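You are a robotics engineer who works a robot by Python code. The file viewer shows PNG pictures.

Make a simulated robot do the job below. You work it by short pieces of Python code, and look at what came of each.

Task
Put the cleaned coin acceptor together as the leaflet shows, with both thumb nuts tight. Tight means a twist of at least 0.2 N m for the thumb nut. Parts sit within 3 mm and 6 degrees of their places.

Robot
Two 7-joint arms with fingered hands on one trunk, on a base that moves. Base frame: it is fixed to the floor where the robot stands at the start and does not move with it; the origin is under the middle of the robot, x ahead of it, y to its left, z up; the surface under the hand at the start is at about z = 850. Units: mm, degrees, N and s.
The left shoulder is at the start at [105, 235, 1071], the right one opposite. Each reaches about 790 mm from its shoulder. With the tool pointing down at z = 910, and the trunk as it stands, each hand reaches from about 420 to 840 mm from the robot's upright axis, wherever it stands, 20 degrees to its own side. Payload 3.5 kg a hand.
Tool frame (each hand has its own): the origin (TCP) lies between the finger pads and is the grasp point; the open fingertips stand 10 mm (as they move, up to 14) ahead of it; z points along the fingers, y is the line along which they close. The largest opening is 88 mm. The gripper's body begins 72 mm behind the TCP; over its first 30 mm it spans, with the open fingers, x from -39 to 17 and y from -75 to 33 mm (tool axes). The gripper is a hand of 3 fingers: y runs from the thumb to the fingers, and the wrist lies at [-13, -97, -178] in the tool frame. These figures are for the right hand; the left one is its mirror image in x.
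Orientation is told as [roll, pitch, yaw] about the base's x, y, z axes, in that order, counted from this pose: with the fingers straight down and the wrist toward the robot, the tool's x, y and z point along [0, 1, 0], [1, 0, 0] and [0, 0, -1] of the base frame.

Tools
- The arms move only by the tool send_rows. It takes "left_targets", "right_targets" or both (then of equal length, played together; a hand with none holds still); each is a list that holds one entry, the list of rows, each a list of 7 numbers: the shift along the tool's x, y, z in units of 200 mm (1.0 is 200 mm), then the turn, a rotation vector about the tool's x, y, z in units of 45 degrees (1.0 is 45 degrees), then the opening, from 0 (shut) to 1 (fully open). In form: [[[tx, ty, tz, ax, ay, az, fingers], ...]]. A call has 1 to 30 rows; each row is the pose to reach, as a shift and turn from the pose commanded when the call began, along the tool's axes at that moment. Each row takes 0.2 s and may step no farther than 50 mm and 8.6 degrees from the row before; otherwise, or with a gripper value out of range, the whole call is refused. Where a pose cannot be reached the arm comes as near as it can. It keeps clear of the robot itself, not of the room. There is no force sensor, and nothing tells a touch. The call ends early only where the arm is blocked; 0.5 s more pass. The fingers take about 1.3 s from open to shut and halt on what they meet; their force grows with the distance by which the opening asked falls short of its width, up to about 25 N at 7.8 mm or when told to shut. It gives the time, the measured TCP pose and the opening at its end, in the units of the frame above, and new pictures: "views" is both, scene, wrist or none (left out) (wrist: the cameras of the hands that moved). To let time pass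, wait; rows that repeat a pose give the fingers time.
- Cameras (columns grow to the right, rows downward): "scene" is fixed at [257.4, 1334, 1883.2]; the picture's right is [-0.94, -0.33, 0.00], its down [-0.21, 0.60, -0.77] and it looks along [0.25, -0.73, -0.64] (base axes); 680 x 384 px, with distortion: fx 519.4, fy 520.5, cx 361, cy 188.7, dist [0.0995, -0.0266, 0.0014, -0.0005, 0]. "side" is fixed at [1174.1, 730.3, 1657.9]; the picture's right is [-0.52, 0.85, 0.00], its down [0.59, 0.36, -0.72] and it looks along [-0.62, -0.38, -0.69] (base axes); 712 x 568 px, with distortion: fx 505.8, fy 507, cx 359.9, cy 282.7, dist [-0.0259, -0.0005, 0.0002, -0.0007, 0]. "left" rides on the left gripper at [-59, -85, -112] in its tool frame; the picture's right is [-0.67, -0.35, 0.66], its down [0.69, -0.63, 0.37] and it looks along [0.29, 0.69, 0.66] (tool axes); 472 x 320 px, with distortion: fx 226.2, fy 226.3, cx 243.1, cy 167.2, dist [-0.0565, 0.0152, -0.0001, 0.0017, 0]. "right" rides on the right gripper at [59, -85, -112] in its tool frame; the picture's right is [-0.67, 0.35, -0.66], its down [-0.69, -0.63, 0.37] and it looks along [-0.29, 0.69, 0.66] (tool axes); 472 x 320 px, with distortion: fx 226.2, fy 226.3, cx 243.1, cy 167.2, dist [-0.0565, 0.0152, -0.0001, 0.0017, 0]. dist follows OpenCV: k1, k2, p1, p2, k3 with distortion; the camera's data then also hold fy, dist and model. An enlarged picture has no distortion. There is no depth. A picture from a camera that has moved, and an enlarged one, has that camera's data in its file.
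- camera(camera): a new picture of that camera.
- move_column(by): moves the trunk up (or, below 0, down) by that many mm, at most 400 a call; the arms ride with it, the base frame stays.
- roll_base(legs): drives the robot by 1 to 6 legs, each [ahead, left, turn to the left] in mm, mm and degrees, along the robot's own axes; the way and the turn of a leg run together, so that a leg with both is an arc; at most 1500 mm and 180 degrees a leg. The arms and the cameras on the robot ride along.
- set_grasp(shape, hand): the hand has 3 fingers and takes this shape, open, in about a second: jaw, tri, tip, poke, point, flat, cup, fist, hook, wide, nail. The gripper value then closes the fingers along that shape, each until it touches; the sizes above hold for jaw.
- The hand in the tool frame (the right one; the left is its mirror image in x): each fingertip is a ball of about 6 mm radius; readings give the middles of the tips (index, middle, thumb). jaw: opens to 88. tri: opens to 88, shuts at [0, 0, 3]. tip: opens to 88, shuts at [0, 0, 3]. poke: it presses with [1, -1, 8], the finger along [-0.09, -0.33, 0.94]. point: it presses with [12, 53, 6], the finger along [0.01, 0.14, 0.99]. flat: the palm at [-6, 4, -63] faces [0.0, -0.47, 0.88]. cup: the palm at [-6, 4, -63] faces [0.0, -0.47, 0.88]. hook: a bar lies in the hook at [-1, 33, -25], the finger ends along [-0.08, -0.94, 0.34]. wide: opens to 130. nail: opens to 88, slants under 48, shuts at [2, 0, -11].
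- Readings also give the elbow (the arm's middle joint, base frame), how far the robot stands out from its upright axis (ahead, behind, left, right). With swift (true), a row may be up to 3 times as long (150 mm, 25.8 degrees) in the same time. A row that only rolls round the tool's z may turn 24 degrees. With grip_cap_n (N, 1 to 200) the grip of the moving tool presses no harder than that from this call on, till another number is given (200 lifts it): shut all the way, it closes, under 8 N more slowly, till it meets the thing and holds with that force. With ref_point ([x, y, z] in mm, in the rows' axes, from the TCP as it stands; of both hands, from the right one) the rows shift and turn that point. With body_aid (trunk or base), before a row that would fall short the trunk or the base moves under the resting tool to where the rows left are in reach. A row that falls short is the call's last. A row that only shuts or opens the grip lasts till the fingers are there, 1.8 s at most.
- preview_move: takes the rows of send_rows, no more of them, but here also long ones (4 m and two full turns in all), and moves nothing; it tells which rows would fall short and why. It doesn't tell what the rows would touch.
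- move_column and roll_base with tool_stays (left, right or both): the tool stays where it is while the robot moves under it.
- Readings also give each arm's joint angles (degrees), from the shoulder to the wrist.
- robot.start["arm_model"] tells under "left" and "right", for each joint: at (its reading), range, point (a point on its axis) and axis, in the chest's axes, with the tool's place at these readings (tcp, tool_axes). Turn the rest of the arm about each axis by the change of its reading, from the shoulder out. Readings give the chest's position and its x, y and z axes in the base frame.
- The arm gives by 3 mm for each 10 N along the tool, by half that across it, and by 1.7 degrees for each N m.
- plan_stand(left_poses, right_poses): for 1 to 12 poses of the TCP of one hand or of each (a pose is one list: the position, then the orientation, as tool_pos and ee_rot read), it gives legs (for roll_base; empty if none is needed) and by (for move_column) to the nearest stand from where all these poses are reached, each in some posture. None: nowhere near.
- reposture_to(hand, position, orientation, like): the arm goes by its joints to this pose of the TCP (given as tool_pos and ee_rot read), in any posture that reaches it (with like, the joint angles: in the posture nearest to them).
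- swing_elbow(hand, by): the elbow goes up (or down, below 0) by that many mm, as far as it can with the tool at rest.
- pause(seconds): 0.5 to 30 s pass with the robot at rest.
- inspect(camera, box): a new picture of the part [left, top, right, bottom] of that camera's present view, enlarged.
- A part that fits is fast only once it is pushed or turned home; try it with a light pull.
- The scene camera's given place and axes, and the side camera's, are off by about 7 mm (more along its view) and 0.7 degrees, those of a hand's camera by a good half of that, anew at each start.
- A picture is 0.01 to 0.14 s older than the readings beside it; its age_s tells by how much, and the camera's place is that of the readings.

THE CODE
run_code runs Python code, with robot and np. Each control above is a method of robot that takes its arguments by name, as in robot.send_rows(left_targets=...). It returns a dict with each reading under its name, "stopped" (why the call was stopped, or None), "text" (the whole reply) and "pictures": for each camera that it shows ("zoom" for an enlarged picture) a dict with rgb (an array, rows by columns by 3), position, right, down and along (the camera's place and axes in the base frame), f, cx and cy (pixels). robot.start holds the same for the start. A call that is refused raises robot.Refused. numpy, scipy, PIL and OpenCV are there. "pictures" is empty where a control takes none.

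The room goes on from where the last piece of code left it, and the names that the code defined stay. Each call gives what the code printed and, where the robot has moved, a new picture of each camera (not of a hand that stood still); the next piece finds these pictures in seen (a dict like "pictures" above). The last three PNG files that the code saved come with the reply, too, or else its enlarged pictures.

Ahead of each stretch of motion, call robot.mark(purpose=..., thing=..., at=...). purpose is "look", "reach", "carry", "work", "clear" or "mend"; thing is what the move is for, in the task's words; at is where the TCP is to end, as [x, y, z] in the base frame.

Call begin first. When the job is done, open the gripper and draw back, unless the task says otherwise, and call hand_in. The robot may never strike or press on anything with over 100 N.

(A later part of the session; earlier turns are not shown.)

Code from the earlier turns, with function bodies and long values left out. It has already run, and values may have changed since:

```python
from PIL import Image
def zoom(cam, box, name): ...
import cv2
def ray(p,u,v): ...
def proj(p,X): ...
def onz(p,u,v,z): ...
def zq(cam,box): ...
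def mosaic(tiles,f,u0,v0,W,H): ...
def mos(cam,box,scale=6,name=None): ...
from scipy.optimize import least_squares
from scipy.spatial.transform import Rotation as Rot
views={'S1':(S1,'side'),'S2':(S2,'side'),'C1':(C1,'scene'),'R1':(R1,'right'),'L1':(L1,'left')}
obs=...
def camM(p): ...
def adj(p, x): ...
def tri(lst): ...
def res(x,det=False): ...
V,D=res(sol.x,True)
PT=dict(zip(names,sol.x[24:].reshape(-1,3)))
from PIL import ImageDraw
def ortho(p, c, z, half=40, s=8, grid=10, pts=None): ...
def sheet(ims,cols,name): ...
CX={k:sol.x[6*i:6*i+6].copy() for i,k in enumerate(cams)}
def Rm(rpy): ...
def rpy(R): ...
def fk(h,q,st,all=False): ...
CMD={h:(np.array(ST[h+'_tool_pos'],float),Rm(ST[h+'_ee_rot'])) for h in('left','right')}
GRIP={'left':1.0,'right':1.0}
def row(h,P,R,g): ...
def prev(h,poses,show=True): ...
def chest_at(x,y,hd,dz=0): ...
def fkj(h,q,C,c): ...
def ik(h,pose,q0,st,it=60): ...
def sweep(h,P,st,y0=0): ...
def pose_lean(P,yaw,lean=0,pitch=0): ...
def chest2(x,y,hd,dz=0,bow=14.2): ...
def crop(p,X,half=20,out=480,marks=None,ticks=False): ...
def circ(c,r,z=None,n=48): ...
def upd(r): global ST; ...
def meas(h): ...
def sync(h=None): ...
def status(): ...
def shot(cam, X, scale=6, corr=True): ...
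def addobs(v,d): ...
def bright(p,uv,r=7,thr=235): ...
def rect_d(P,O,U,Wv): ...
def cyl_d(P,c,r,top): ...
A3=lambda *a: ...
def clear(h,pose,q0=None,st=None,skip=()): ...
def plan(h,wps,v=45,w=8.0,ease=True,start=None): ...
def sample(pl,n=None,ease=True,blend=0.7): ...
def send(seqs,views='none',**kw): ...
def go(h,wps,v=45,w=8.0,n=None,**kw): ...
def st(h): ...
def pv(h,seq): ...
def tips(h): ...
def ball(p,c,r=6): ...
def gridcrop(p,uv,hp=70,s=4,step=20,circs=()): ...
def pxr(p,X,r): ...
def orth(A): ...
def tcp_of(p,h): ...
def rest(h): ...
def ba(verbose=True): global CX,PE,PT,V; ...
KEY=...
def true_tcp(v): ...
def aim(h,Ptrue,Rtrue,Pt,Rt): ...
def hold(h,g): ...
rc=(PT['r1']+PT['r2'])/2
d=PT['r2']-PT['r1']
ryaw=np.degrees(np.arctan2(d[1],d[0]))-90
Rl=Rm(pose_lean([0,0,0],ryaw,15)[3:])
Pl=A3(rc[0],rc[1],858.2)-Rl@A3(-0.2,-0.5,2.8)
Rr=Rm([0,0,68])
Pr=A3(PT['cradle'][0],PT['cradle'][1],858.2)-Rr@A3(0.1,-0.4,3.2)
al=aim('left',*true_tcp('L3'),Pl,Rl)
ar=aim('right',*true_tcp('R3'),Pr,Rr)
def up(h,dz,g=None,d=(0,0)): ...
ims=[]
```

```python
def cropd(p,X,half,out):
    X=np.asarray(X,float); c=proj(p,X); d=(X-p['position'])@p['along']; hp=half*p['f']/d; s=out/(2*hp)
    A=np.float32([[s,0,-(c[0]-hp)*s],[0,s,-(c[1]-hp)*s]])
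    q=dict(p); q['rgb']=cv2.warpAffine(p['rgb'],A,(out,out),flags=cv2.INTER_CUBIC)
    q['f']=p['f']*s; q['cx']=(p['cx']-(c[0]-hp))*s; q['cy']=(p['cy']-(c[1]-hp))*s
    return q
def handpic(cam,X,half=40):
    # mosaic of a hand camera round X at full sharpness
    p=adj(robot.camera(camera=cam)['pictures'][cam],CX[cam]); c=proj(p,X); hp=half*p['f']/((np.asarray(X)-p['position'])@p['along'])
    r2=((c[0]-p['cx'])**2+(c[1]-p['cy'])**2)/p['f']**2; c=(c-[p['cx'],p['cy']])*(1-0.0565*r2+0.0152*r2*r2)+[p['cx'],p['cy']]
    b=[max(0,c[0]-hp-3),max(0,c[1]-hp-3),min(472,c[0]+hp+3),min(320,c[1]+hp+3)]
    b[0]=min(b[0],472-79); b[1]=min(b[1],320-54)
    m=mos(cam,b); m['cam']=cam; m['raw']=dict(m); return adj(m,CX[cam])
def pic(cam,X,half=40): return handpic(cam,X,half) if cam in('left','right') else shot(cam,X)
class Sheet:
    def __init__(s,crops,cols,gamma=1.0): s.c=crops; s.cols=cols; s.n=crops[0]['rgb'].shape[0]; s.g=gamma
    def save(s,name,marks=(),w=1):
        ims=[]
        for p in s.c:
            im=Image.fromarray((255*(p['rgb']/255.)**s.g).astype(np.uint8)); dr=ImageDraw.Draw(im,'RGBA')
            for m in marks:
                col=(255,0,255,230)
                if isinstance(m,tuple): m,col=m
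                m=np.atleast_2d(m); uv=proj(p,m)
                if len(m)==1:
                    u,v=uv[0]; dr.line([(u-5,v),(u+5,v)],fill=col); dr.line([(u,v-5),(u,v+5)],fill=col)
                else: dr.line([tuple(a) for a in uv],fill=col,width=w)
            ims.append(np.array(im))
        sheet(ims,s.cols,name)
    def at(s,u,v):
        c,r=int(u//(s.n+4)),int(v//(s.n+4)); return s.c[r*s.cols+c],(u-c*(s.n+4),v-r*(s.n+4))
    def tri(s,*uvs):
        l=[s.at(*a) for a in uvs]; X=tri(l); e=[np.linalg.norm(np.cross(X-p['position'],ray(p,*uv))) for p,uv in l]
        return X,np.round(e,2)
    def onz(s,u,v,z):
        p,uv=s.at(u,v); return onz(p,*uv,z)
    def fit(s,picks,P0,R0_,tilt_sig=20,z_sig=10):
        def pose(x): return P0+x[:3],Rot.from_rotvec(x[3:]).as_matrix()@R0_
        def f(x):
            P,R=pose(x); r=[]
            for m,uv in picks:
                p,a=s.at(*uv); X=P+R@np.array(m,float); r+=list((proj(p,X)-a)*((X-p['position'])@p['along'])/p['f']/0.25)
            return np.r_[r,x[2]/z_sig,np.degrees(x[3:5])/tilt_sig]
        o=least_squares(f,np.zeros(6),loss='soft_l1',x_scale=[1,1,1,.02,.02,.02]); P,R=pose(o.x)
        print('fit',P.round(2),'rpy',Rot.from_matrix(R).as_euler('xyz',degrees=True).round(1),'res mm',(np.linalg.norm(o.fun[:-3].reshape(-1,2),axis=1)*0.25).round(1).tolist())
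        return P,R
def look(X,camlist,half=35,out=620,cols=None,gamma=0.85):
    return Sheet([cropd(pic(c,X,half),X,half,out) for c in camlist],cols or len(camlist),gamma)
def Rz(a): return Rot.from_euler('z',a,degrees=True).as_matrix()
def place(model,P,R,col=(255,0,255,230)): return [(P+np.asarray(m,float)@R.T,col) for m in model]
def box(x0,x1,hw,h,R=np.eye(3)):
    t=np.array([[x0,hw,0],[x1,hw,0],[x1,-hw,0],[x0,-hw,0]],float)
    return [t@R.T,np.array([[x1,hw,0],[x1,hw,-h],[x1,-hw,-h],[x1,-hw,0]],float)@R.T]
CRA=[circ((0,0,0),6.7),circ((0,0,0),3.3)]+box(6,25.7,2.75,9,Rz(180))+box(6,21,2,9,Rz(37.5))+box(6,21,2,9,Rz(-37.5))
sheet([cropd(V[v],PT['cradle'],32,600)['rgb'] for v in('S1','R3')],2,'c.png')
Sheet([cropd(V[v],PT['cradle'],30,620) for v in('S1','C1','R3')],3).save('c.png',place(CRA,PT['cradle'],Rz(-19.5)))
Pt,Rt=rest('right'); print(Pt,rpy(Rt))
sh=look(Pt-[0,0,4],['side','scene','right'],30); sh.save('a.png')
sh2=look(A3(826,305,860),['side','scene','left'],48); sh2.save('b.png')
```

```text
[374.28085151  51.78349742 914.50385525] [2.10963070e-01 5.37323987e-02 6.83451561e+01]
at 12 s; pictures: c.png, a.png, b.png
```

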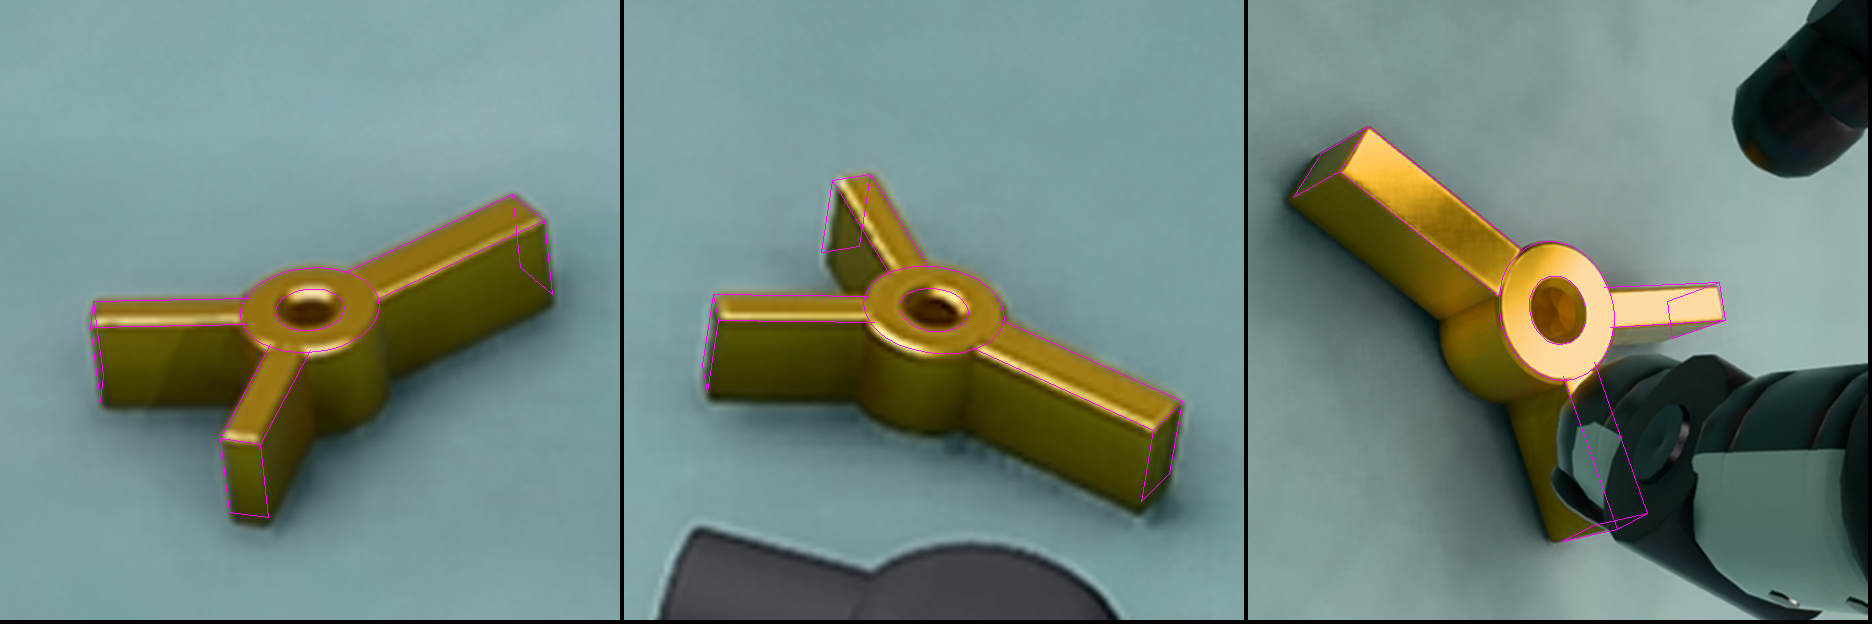

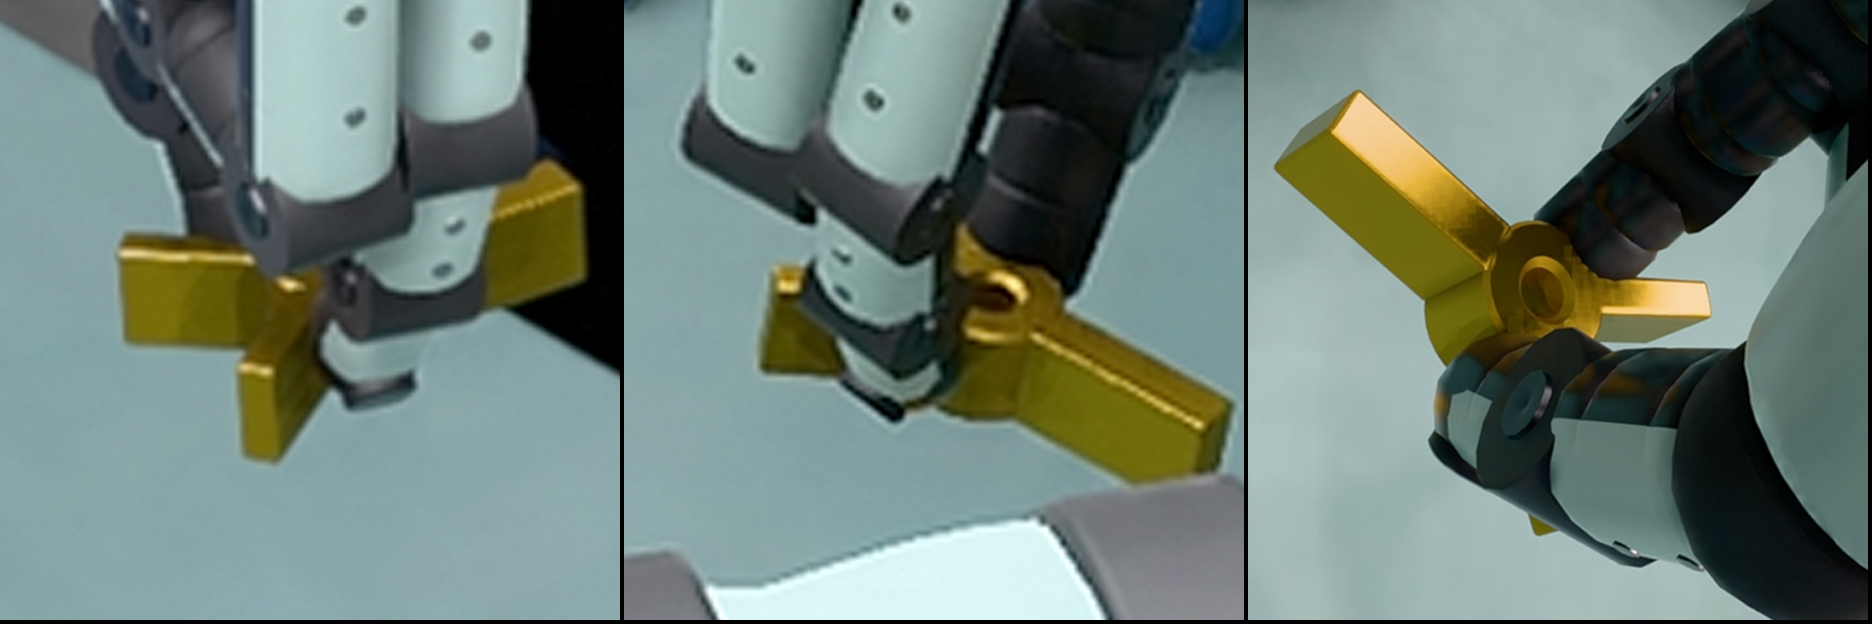

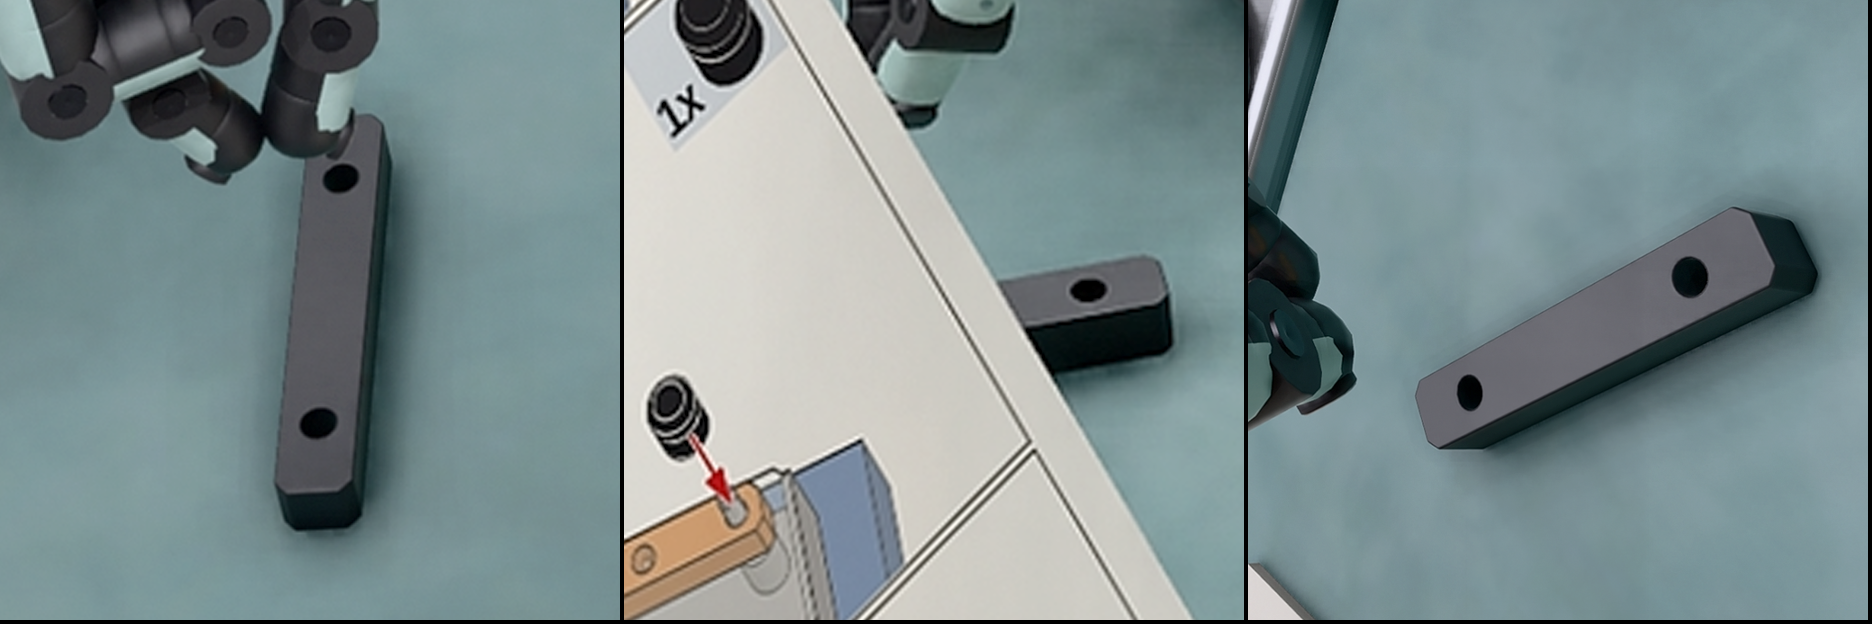

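```python
def arm(a,r,s,z): return Rz(a)@A3(r,s,z)
H=10
CRA=[circ((0,0,0),6.7),circ((0,0,0),3.3)]+box(6,25.7,2.75,H,Rz(180))+box(6,21,2,H,Rz(37.5))+box(6,21,2,H,Rz(-37.5))
picks=[((-25.7,2.75,0),(1358,90)),((-25.7,-2.75,0),(1333,131)),((-25.7,-2.75,-H),(1274,166)),(arm(37.5,21,2,0),(1705,281)),(arm(37.5,21,-2,0),(1711,316)),((0,0,0),(1548,288)),
(arm(-37.5,21,2,0),(119,254)),(arm(-37.5,21,-2,0),(122,235)),(arm(-37.5,21,2,-H),(125,342)),(arm(37.5,21,-2,0),(238,369)),(arm(37.5,21,2,0),(272,372)),(arm(37.5,21,-2,-H),(244,459)),(arm(37.5,21,2,-H),(277,463)),
((-25.7,2.75,0),(583,184)),((-25.7,-2.75,0),(553,160)),((-25.7,2.75,-H),(587,280)),((-25.7,2.75,0),(1205,428)),((-25.7,-2.75,0),(1233,399)),(arm(37.5,21,2,0),(772,291)),(arm(37.5,21,-2,0),(776,267)),(arm(37.5,21,2,-H),(761,370))]
Pp,Rp=sh.fit(picks,Pt-[0,0,2],Rz(-20)); sh.save('a.png',place(CRA,Pp,Rp))
print('in tool',(Rt.T@(Pp-Pt)).round(1))
h1,e1=sh2.tri((341,178),(1088,290),(1690,276)); h2,e2=sh2.tri((318,423),(1470,392)); print(h1,e1,h2,e2)
print('bottom corner',sh2.tri((297,529),(1484,448)))
rc=(h1+h2)/2; d=h2-h1; ryaw=np.degrees(np.arctan2(d[1],d[0]))-90; print(rc,ryaw,np.linalg.norm(d))
for lean in(0,8,15,22):
  for dy in(0,15,25):
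    print(lean,dy,clear('left',pose_lean([rc[0],rc[1],860],ryaw+dy,lean))[:2])
```

```text
fit [369.33  51.77 913.94] rpy [ -0.2  -2.5 -23. ] res mm [0.7, 1.0, 0.5, 0.5, 0.3, 0.8, 0.3, 0.2, 0.1, 0.3, 0.5, 0.5, 0.2, 0.4, 0.2, 0.8, 0.6, 0.2, 0.2, 0.7, 0.5]
in tool [ 4.6 -1.8  0.6]
[804.53704614 295.0030843  861.28788806] [0.88 0.57 1.21] [840.9437566  320.39346433 860.92507148] [1.12 1.12]
bottom corner (array([849.97131704, 327.52494943, 848.7775813 ]), array([5.75, 5.75]))
[822.74040137 307.69827432 861.10647977] -55.107721024241116 44.38751627286269
0 0 ([(-29, 'coinleaf', 'h7'), (-17, 'coinleaf', 'h8'), (-11, 'coinleaf', 'h6')], np.float64(19.9))
0 15 ([(-10, 'coinleaf', 'h7'), (-7, 'coinleaf', 'h6'), (1, 'coinleaf', 'fore1.0')], np.float64(2.7))
0 25 ([(0, 'coinleaf', 'h6'), (3, 'coinleaf', 'h7'), (11, 'coinleaf', 'fore1.0')], np.float64(0.0))
8 0 ([(-9, 'coinleaf', 'h7'), (-4, 'coinleaf', 'h6'), (1, 'coinleaf', 'fore1.0')], np.float64(3.1))
8 15 ([(7, 'coinleaf', 'h6'), (10, 'coinleaf', 'h7'), (17, 'coinleaf', 'fore1.0')], np.float64(0.0))
8 25 ([(16, 'coinleaf', 'h6'), (23, 'coinleaf', 'h7'), (27, 'housing', 'h0')], np.float64(0.0))
15 0 ([(6, 'coinleaf', 'h6'), (8, 'coinleaf', 'h7'), (14, 'coinleaf', 'fore1.0')], np.float64(0.0))
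15 15 ([(17, 'housing', 'h0'), (20, 'coinleaf', 'h6'), (24, 'pump', 'fore0.2')], np.float64(0.0))
15 25 ([(19, 'housing', 'h0'), (24, 'pump', 'fore0.2'), (28, 'pump', 'fore0.4')], np.float64(0.0))
22 0 ([(14, 'housing', 'h0'), (17, 'coinleaf', 'h6'), (17, 'pump', 'fore0.2')], np.float64(0.0))
22 15 ([(11, 'housing', 'h0'), (17, 'pump', 'fore0.2'), (20, 'pump', 'fore0.4')], np.float64(0.0))
22 25 ([(12, 'housing', 'h0'), (20, 'pump', 'fore0.2'), (24, 'pump', 'fore0.4')], np.float64(0.0))
at 12 s; pictures: a.png
```

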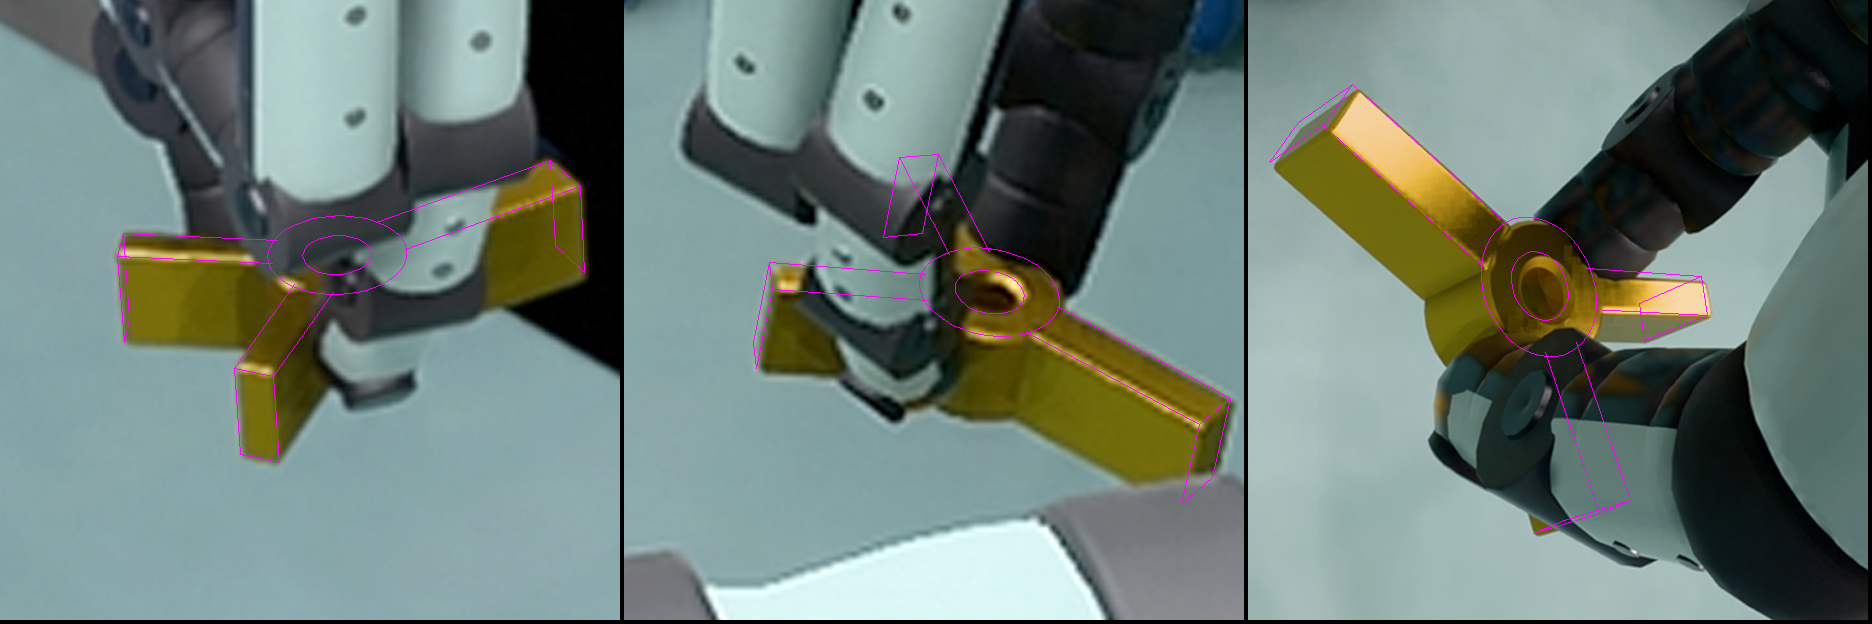

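```python
def vz(sh,top,bot,ztop):
    X=sh.onz(*top,ztop); p,uv=sh.at(*bot); zs=np.arange(ztop-20,ztop,0.05); e=[np.linalg.norm(proj(p,A3(X[0],X[1],z))-uv) for z in zs]; return zs[np.argmin(e)].round(2),round(min(e),1)
print(vz(sh2,(287,492),(297,529),861),vz(sh2,(343,491),(350,527),861),vz(sh2,(1167,297),(1172,347),861))
def moveto(h,Pp,Rp,Pg,Rg):
    """commanded pose that takes the held part from (Pp,Rp) to (Pg,Rg)"""
    Pc,Rc=CMD[h]; dR=Rg@Rp.T
    return list(np.asarray(Pg)+dR@(Pc-Pp))+list(rpy(dR@Rc))
h1=sh2.onz(341,178,861); h2=sh2.onz(318,423,861); rc=(h1+h2)/2; d=(h2-h1)/np.linalg.norm(h2-h1); ryaw=np.degrees(np.arctan2(d[1],d[0]))-90; print(h1,h2,ryaw)
gl=rc-4*d
for z in(860,875,890): print(clear('left',pose_lean([gl[0],gl[1],z],ryaw+20,8))[:2])
tg=PT['pivot'].copy(); m=(PT['stop1']+PT['stop2'])/2-tg; cy=np.degrees(np.arctan2(-m[1],-m[0])); print(cy)
a1=moveto('right',Pp,Rp,[tg[0]-4,tg[1]+8,920],Rz(cy+3)); a2=moveto('right',Pp,Rp,[tg[0],tg[1],899.5],Rz(cy)); print(np.round(a2,1))
robot.mark(purpose='mend',thing='rail',at=[gl[0],gl[1],885])
upd(robot.set_grasp(shape='jaw',hand='left')); GRIP['left']=1.0
robot.mark(purpose='carry',thing='cradle',at=a2[:3])
sr=sample(plan('right',[(a1,0),(a2,0)],v=35,w=7.5),blend=0.5)
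sl=sample(plan('left',[(pose_lean([gl[0]+0.5,gl[1]+0.5,912],ryaw+20,8),0.36),(pose_lean([gl[0]+0.5,gl[1]+0.5,880],ryaw+20,8),0.34)]),len(sr))
res_=robot.preview_move(left_targets=[[row('left',*x) for x in sl]],right_targets=[[row('right',*x) for x in sr]]); print(res_['text'])
if 'every row is in reach' in res_['text']:
    send({'left':sl,'right':sr}); st('left'); st('right')
    sh=look(A3(tg[0],tg[1],890),['side','scene','right'],35); sh.save('a.png',place(CRA,A3(tg[0],tg[1],899.5),Rz(cy))+[PT[k] for k in KEY[:10]])
    sh2=look(A3(gl[0],gl[1],866),['side','left'],42); sh2.save('b.png',[h1,h2])
```

```text
(np.float64(850.55), np.float64(0.3)) (np.float64(851.0), np.float64(1.9)) (np.float64(850.65), np.float64(0.5))
[805.08688873 294.29139502 861.        ] [841.37580867 319.3350637  861.        ] -55.38971042170828
([(15, 'coinleaf', 'h6'), (20, 'coinleaf', 'h7'), (22, 'housing', 'h0')], np.float64(0.0))
([(16, 'coinleaf', 'h6'), (25, 'coinleaf', 'h7'), (27, 'housing', 'h0')], np.float64(0.0))
([(17, 'coinleaf', 'h6'), (29, 'housing', 'h2'), (30, 'coinleaf', 'h7')], np.float64(0.0))
-100.649720481793
[ 4.412e+02 -1.630e+02  8.965e+02  2.400e+00 -3.000e-01 -9.400e+00]
every row is in reach
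left fingertips at the last pose, as now bent (base frame): [[856.0, 270.0, 879.0], [865.0, 281.0, 880.0], [778.0, 332.0, 880.0]]
right fingertips at the last pose, as now bent (base frame): [[448.0, -164.0, 895.0], [436.0, -172.0, 945.0], [428.0, -162.0, 895.0]]
left t 16.0 [819.5, 303.3, 882.3] [8.0, -0.2, -35.4] gap 29.1 meas-cmd [-0.9 -1.7  2.3] tips [[-4.7, 21.1, 5.0], [8.5, 22.3, 3.3], [0.6, -21.9, 3.0]] q [65, 60, -13, 47, 88, -81, -9] elb [446.6, 363.4, 1007.6]
right t 16.0 [441.3, -163.9, 897.8] [2.7, -0.3, -9.2] gap 10.9 meas-cmd [ 0.1 -0.9  1.3] tips [[0.9, 8.9, 3.2], [-7.2, -1.6, -48.4], [-0.3, -12.0, 0.6]] q [111, 55, -90, 126, -146, 83, -109] elb [227.0, -420.5, 1153.5]
at 16 s; pictures: scene, right, left, side, a.png, b.png
```

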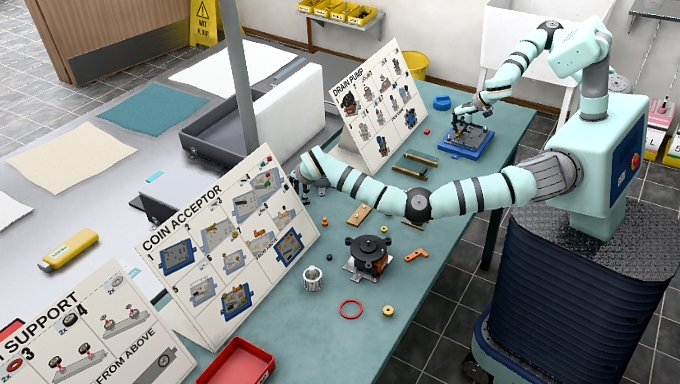

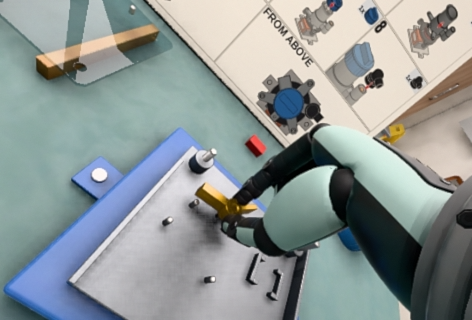

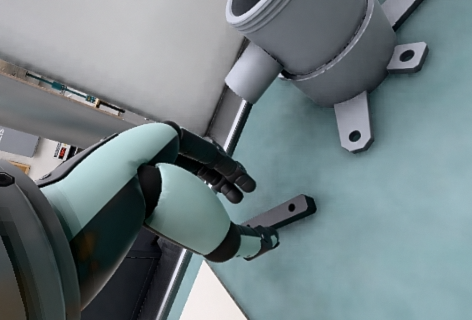

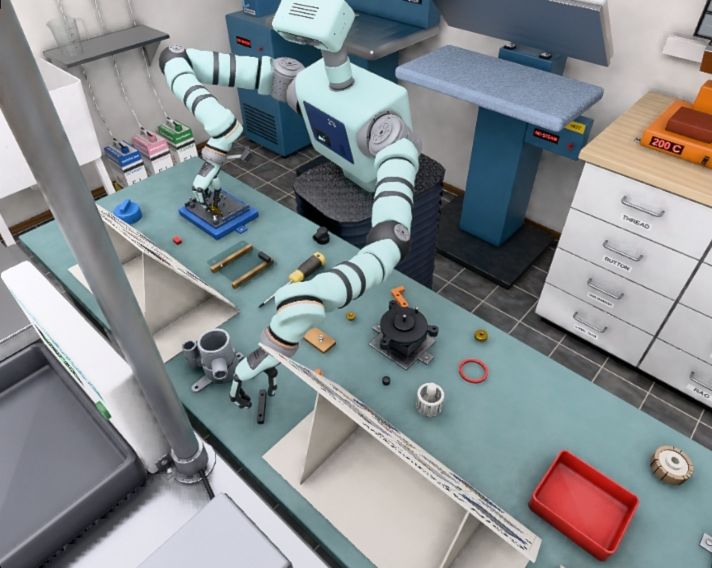

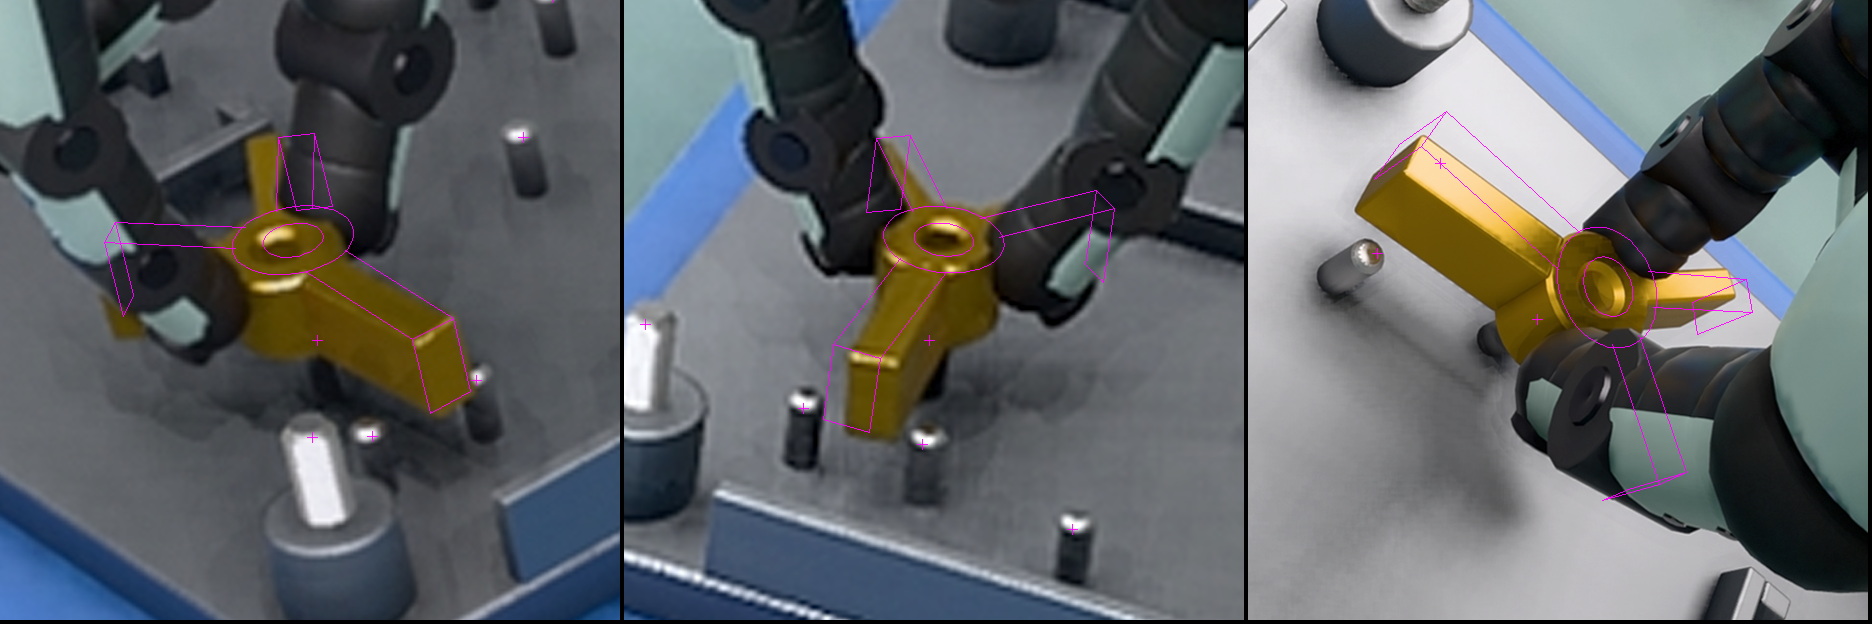

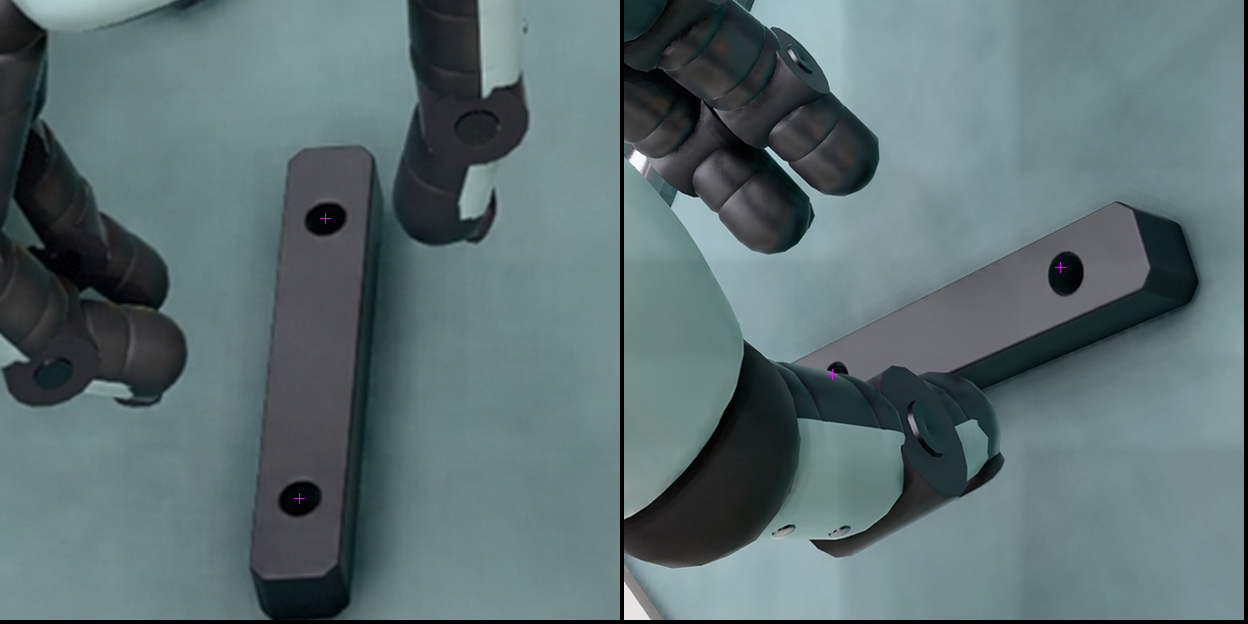

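```python
picks=[((-25.7,2.75,0),(416,343)),((-25.7,-2.75,0),(456,319)),((-25.7,2.75,-H),(432,417)),((0,0,0),(286,243)),(arm(-37.5,21,2,0),(247,141)),(arm(37.5,21,2,-H),(116,340)),
((-25.7,2.75,0),(846,351)),((-25.7,-2.75,0),(897,359)),((-25.7,2.75,-H),(846,430)),((-25.7,-2.75,-H),(895,440)),((0,0,0),(939,236)),(arm(37.5,21,2,0),(877,140)),
((-25.7,2.75,0),(1423,135)),((-25.7,-2.75,0),(1406,168)),((-25.7,-2.75,-H),(1355,208)),((0,0,0),(1600,287)),(arm(37.5,21,2,0),(1728,269)),(arm(37.5,21,-2,0),(1736,296))]
Pp,Rp=sh.fit(picks,A3(tg[0],tg[1],899.5),Rz(cy))
pins=[circ(PT[k],2,885.3) for k in KEY[3:10]]+[circ(PT[k],2,877.3) for k in KEY[3:10]]
sh.save('a.png',place(CRA,Pp,Rp)+[(c,(0,255,0,200)) for c in pins])
print('hole bottom',(Pp+Rp@A3(0,0,-10)).round(2),'pin',tg.round(2))
```

```text
fit [ 440.35 -159.13  898.4 ] rpy [ -4.9  -0.7 -95.2] res mm [0.7, 0.4, 1.4, 0.7, 0.2, 0.3, 0.7, 0.7, 0.3, 0.2, 0.6, 2.9, 1.6, 1.3, 1.5, 1.3, 1.3, 1.5]
hole bottom [ 439.5  -159.17  888.44] pin [ 439.59 -157.99  885.89]
at 16 s; pictures: a.png
```

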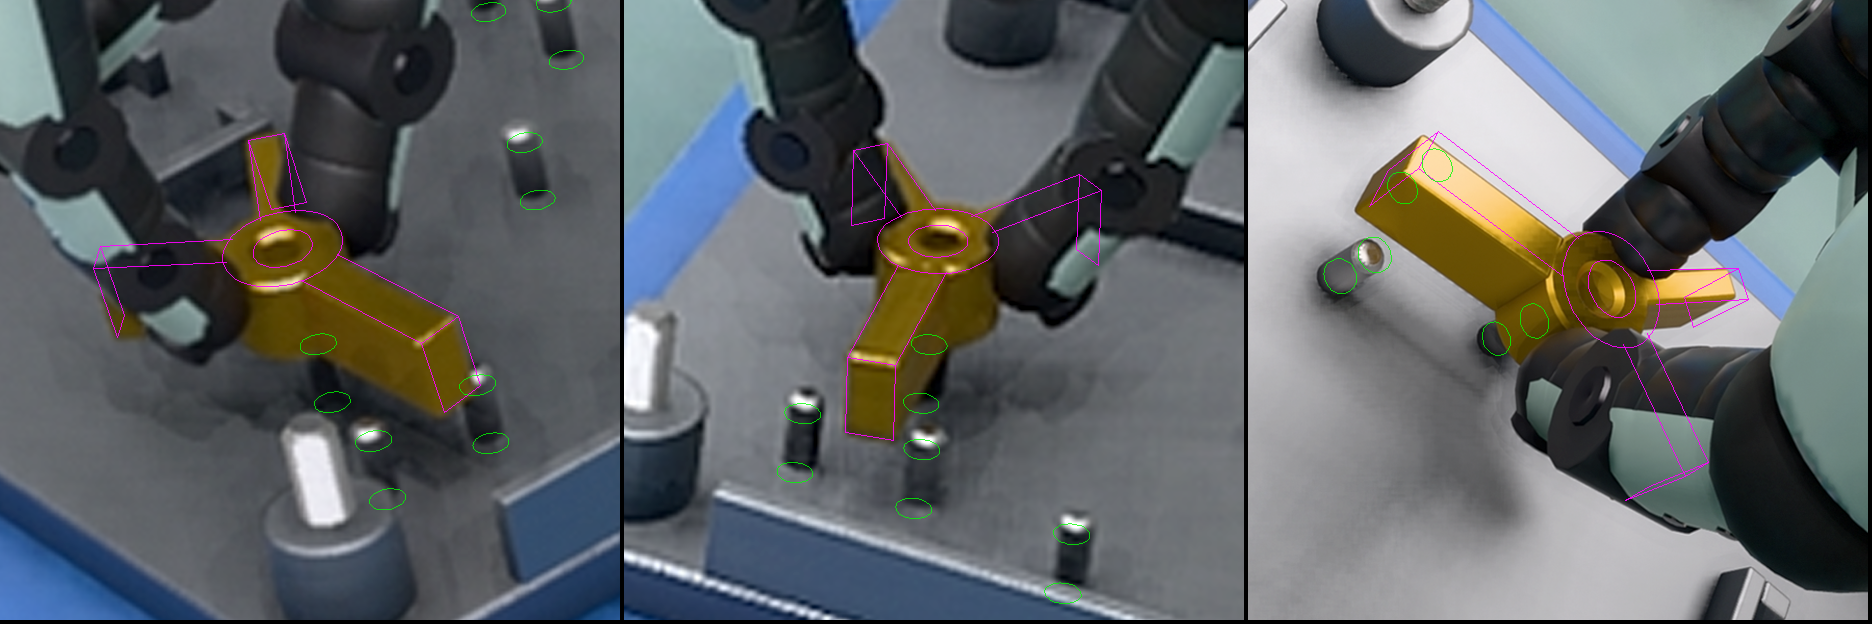

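```python
def pinm(P,r,z0,z1,p):
    d=P[:2]-p['position'][:2]; d/=np.linalg.norm(d); n=A3(-d[1],d[0],0)*r
    a=A3(P[0],P[1],z0); b=A3(P[0],P[1],z1)
    return [np.array([a+n,b+n]),np.array([a-n,b-n]),circ(a,r),circ(b,r)]
s_now=shot('side',PT['rail2']); c_now=shot('scene',PT['rail1']); h_now=handpic('right',A3(425,-150,882),55)
Hn=h_now
cr=[cropd(p,PT[k]-[0,0,4],7,300) for k in('rail2','rail1','stop2') for p in(V['S1'],s_now,V['C1'],c_now,V['R2'],h_now)]
sh3=Sheet(cr,6,0.8); sh3.save('a.png',[circ(PT[k],2,z) for k in('rail2','rail1','stop2') for z in(885.9,878)])
```

```text
at 16 s; pictures: a.png
```

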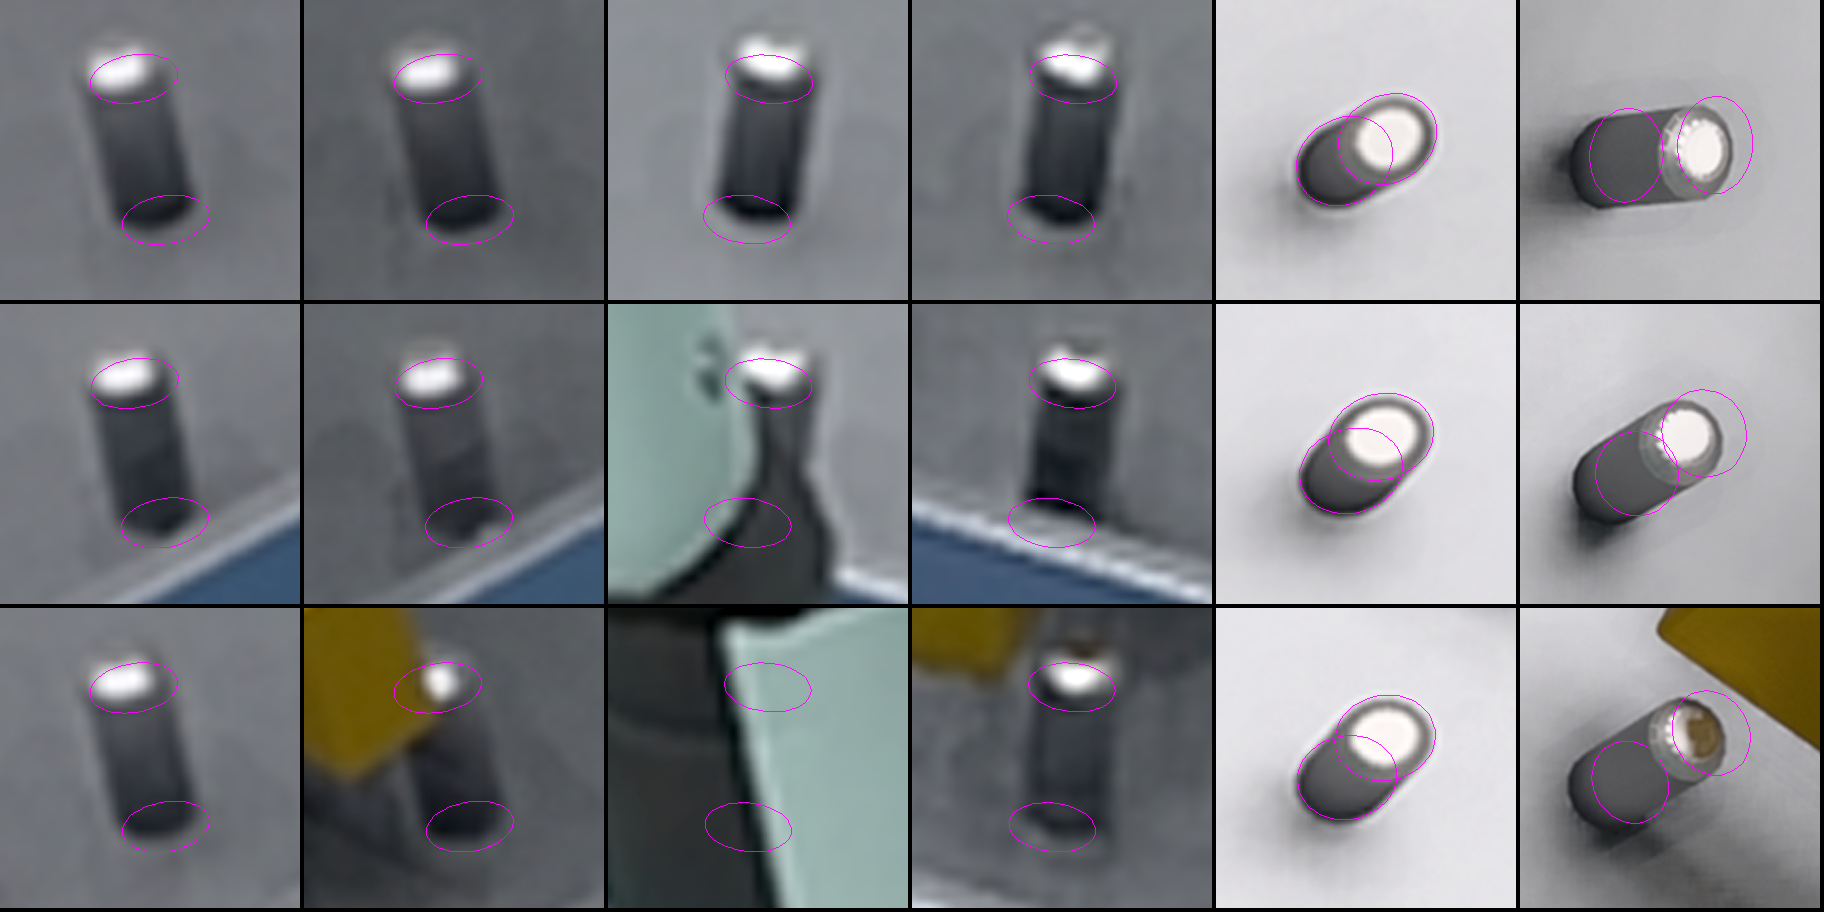

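```python
pinsK=KEY[3:10]
for k in pinsK:
    if 'S1' in obs[k]: obs[k]['S1']=tuple(proj(V['S1'],PT[k])+[-0.9,-1.3])
    if 'C1' in obs[k]: obs[k]['C1']=tuple(proj(V['C1'],PT[k])+[0.4,-1.4])
views['R4']=(h_now['raw'],'right')
for k,uv in(('rail2',(1701,148)),('rail1',(1685,434)),('stop2',(1695,733))):
    p,a=sh3.at(*uv); X=onz(p,*a,885.9); obs[k]['R4']=tuple(proj(h_now,X))
Image.fromarray(h_now['rgb']).save('b.png')
cr=[cropd(p,PT[k]-[0,0,9],15,400) for k in('studA','studB','post') for p in(V['S1'],V['C1'],V['R2'],V['R1'])]
sh4=Sheet(cr,4,0.8); sh4.save('c.png',[circ(PT[k],r,z) for k,r,z in(('studA',2.5,900.5),('studB',2.5,900.5),('post',3,908.8),('studA',7.2,890),('studB',7.2,890),('post',6.3,890))])
```

```text
at 16 s; pictures: b.png, c.png
```

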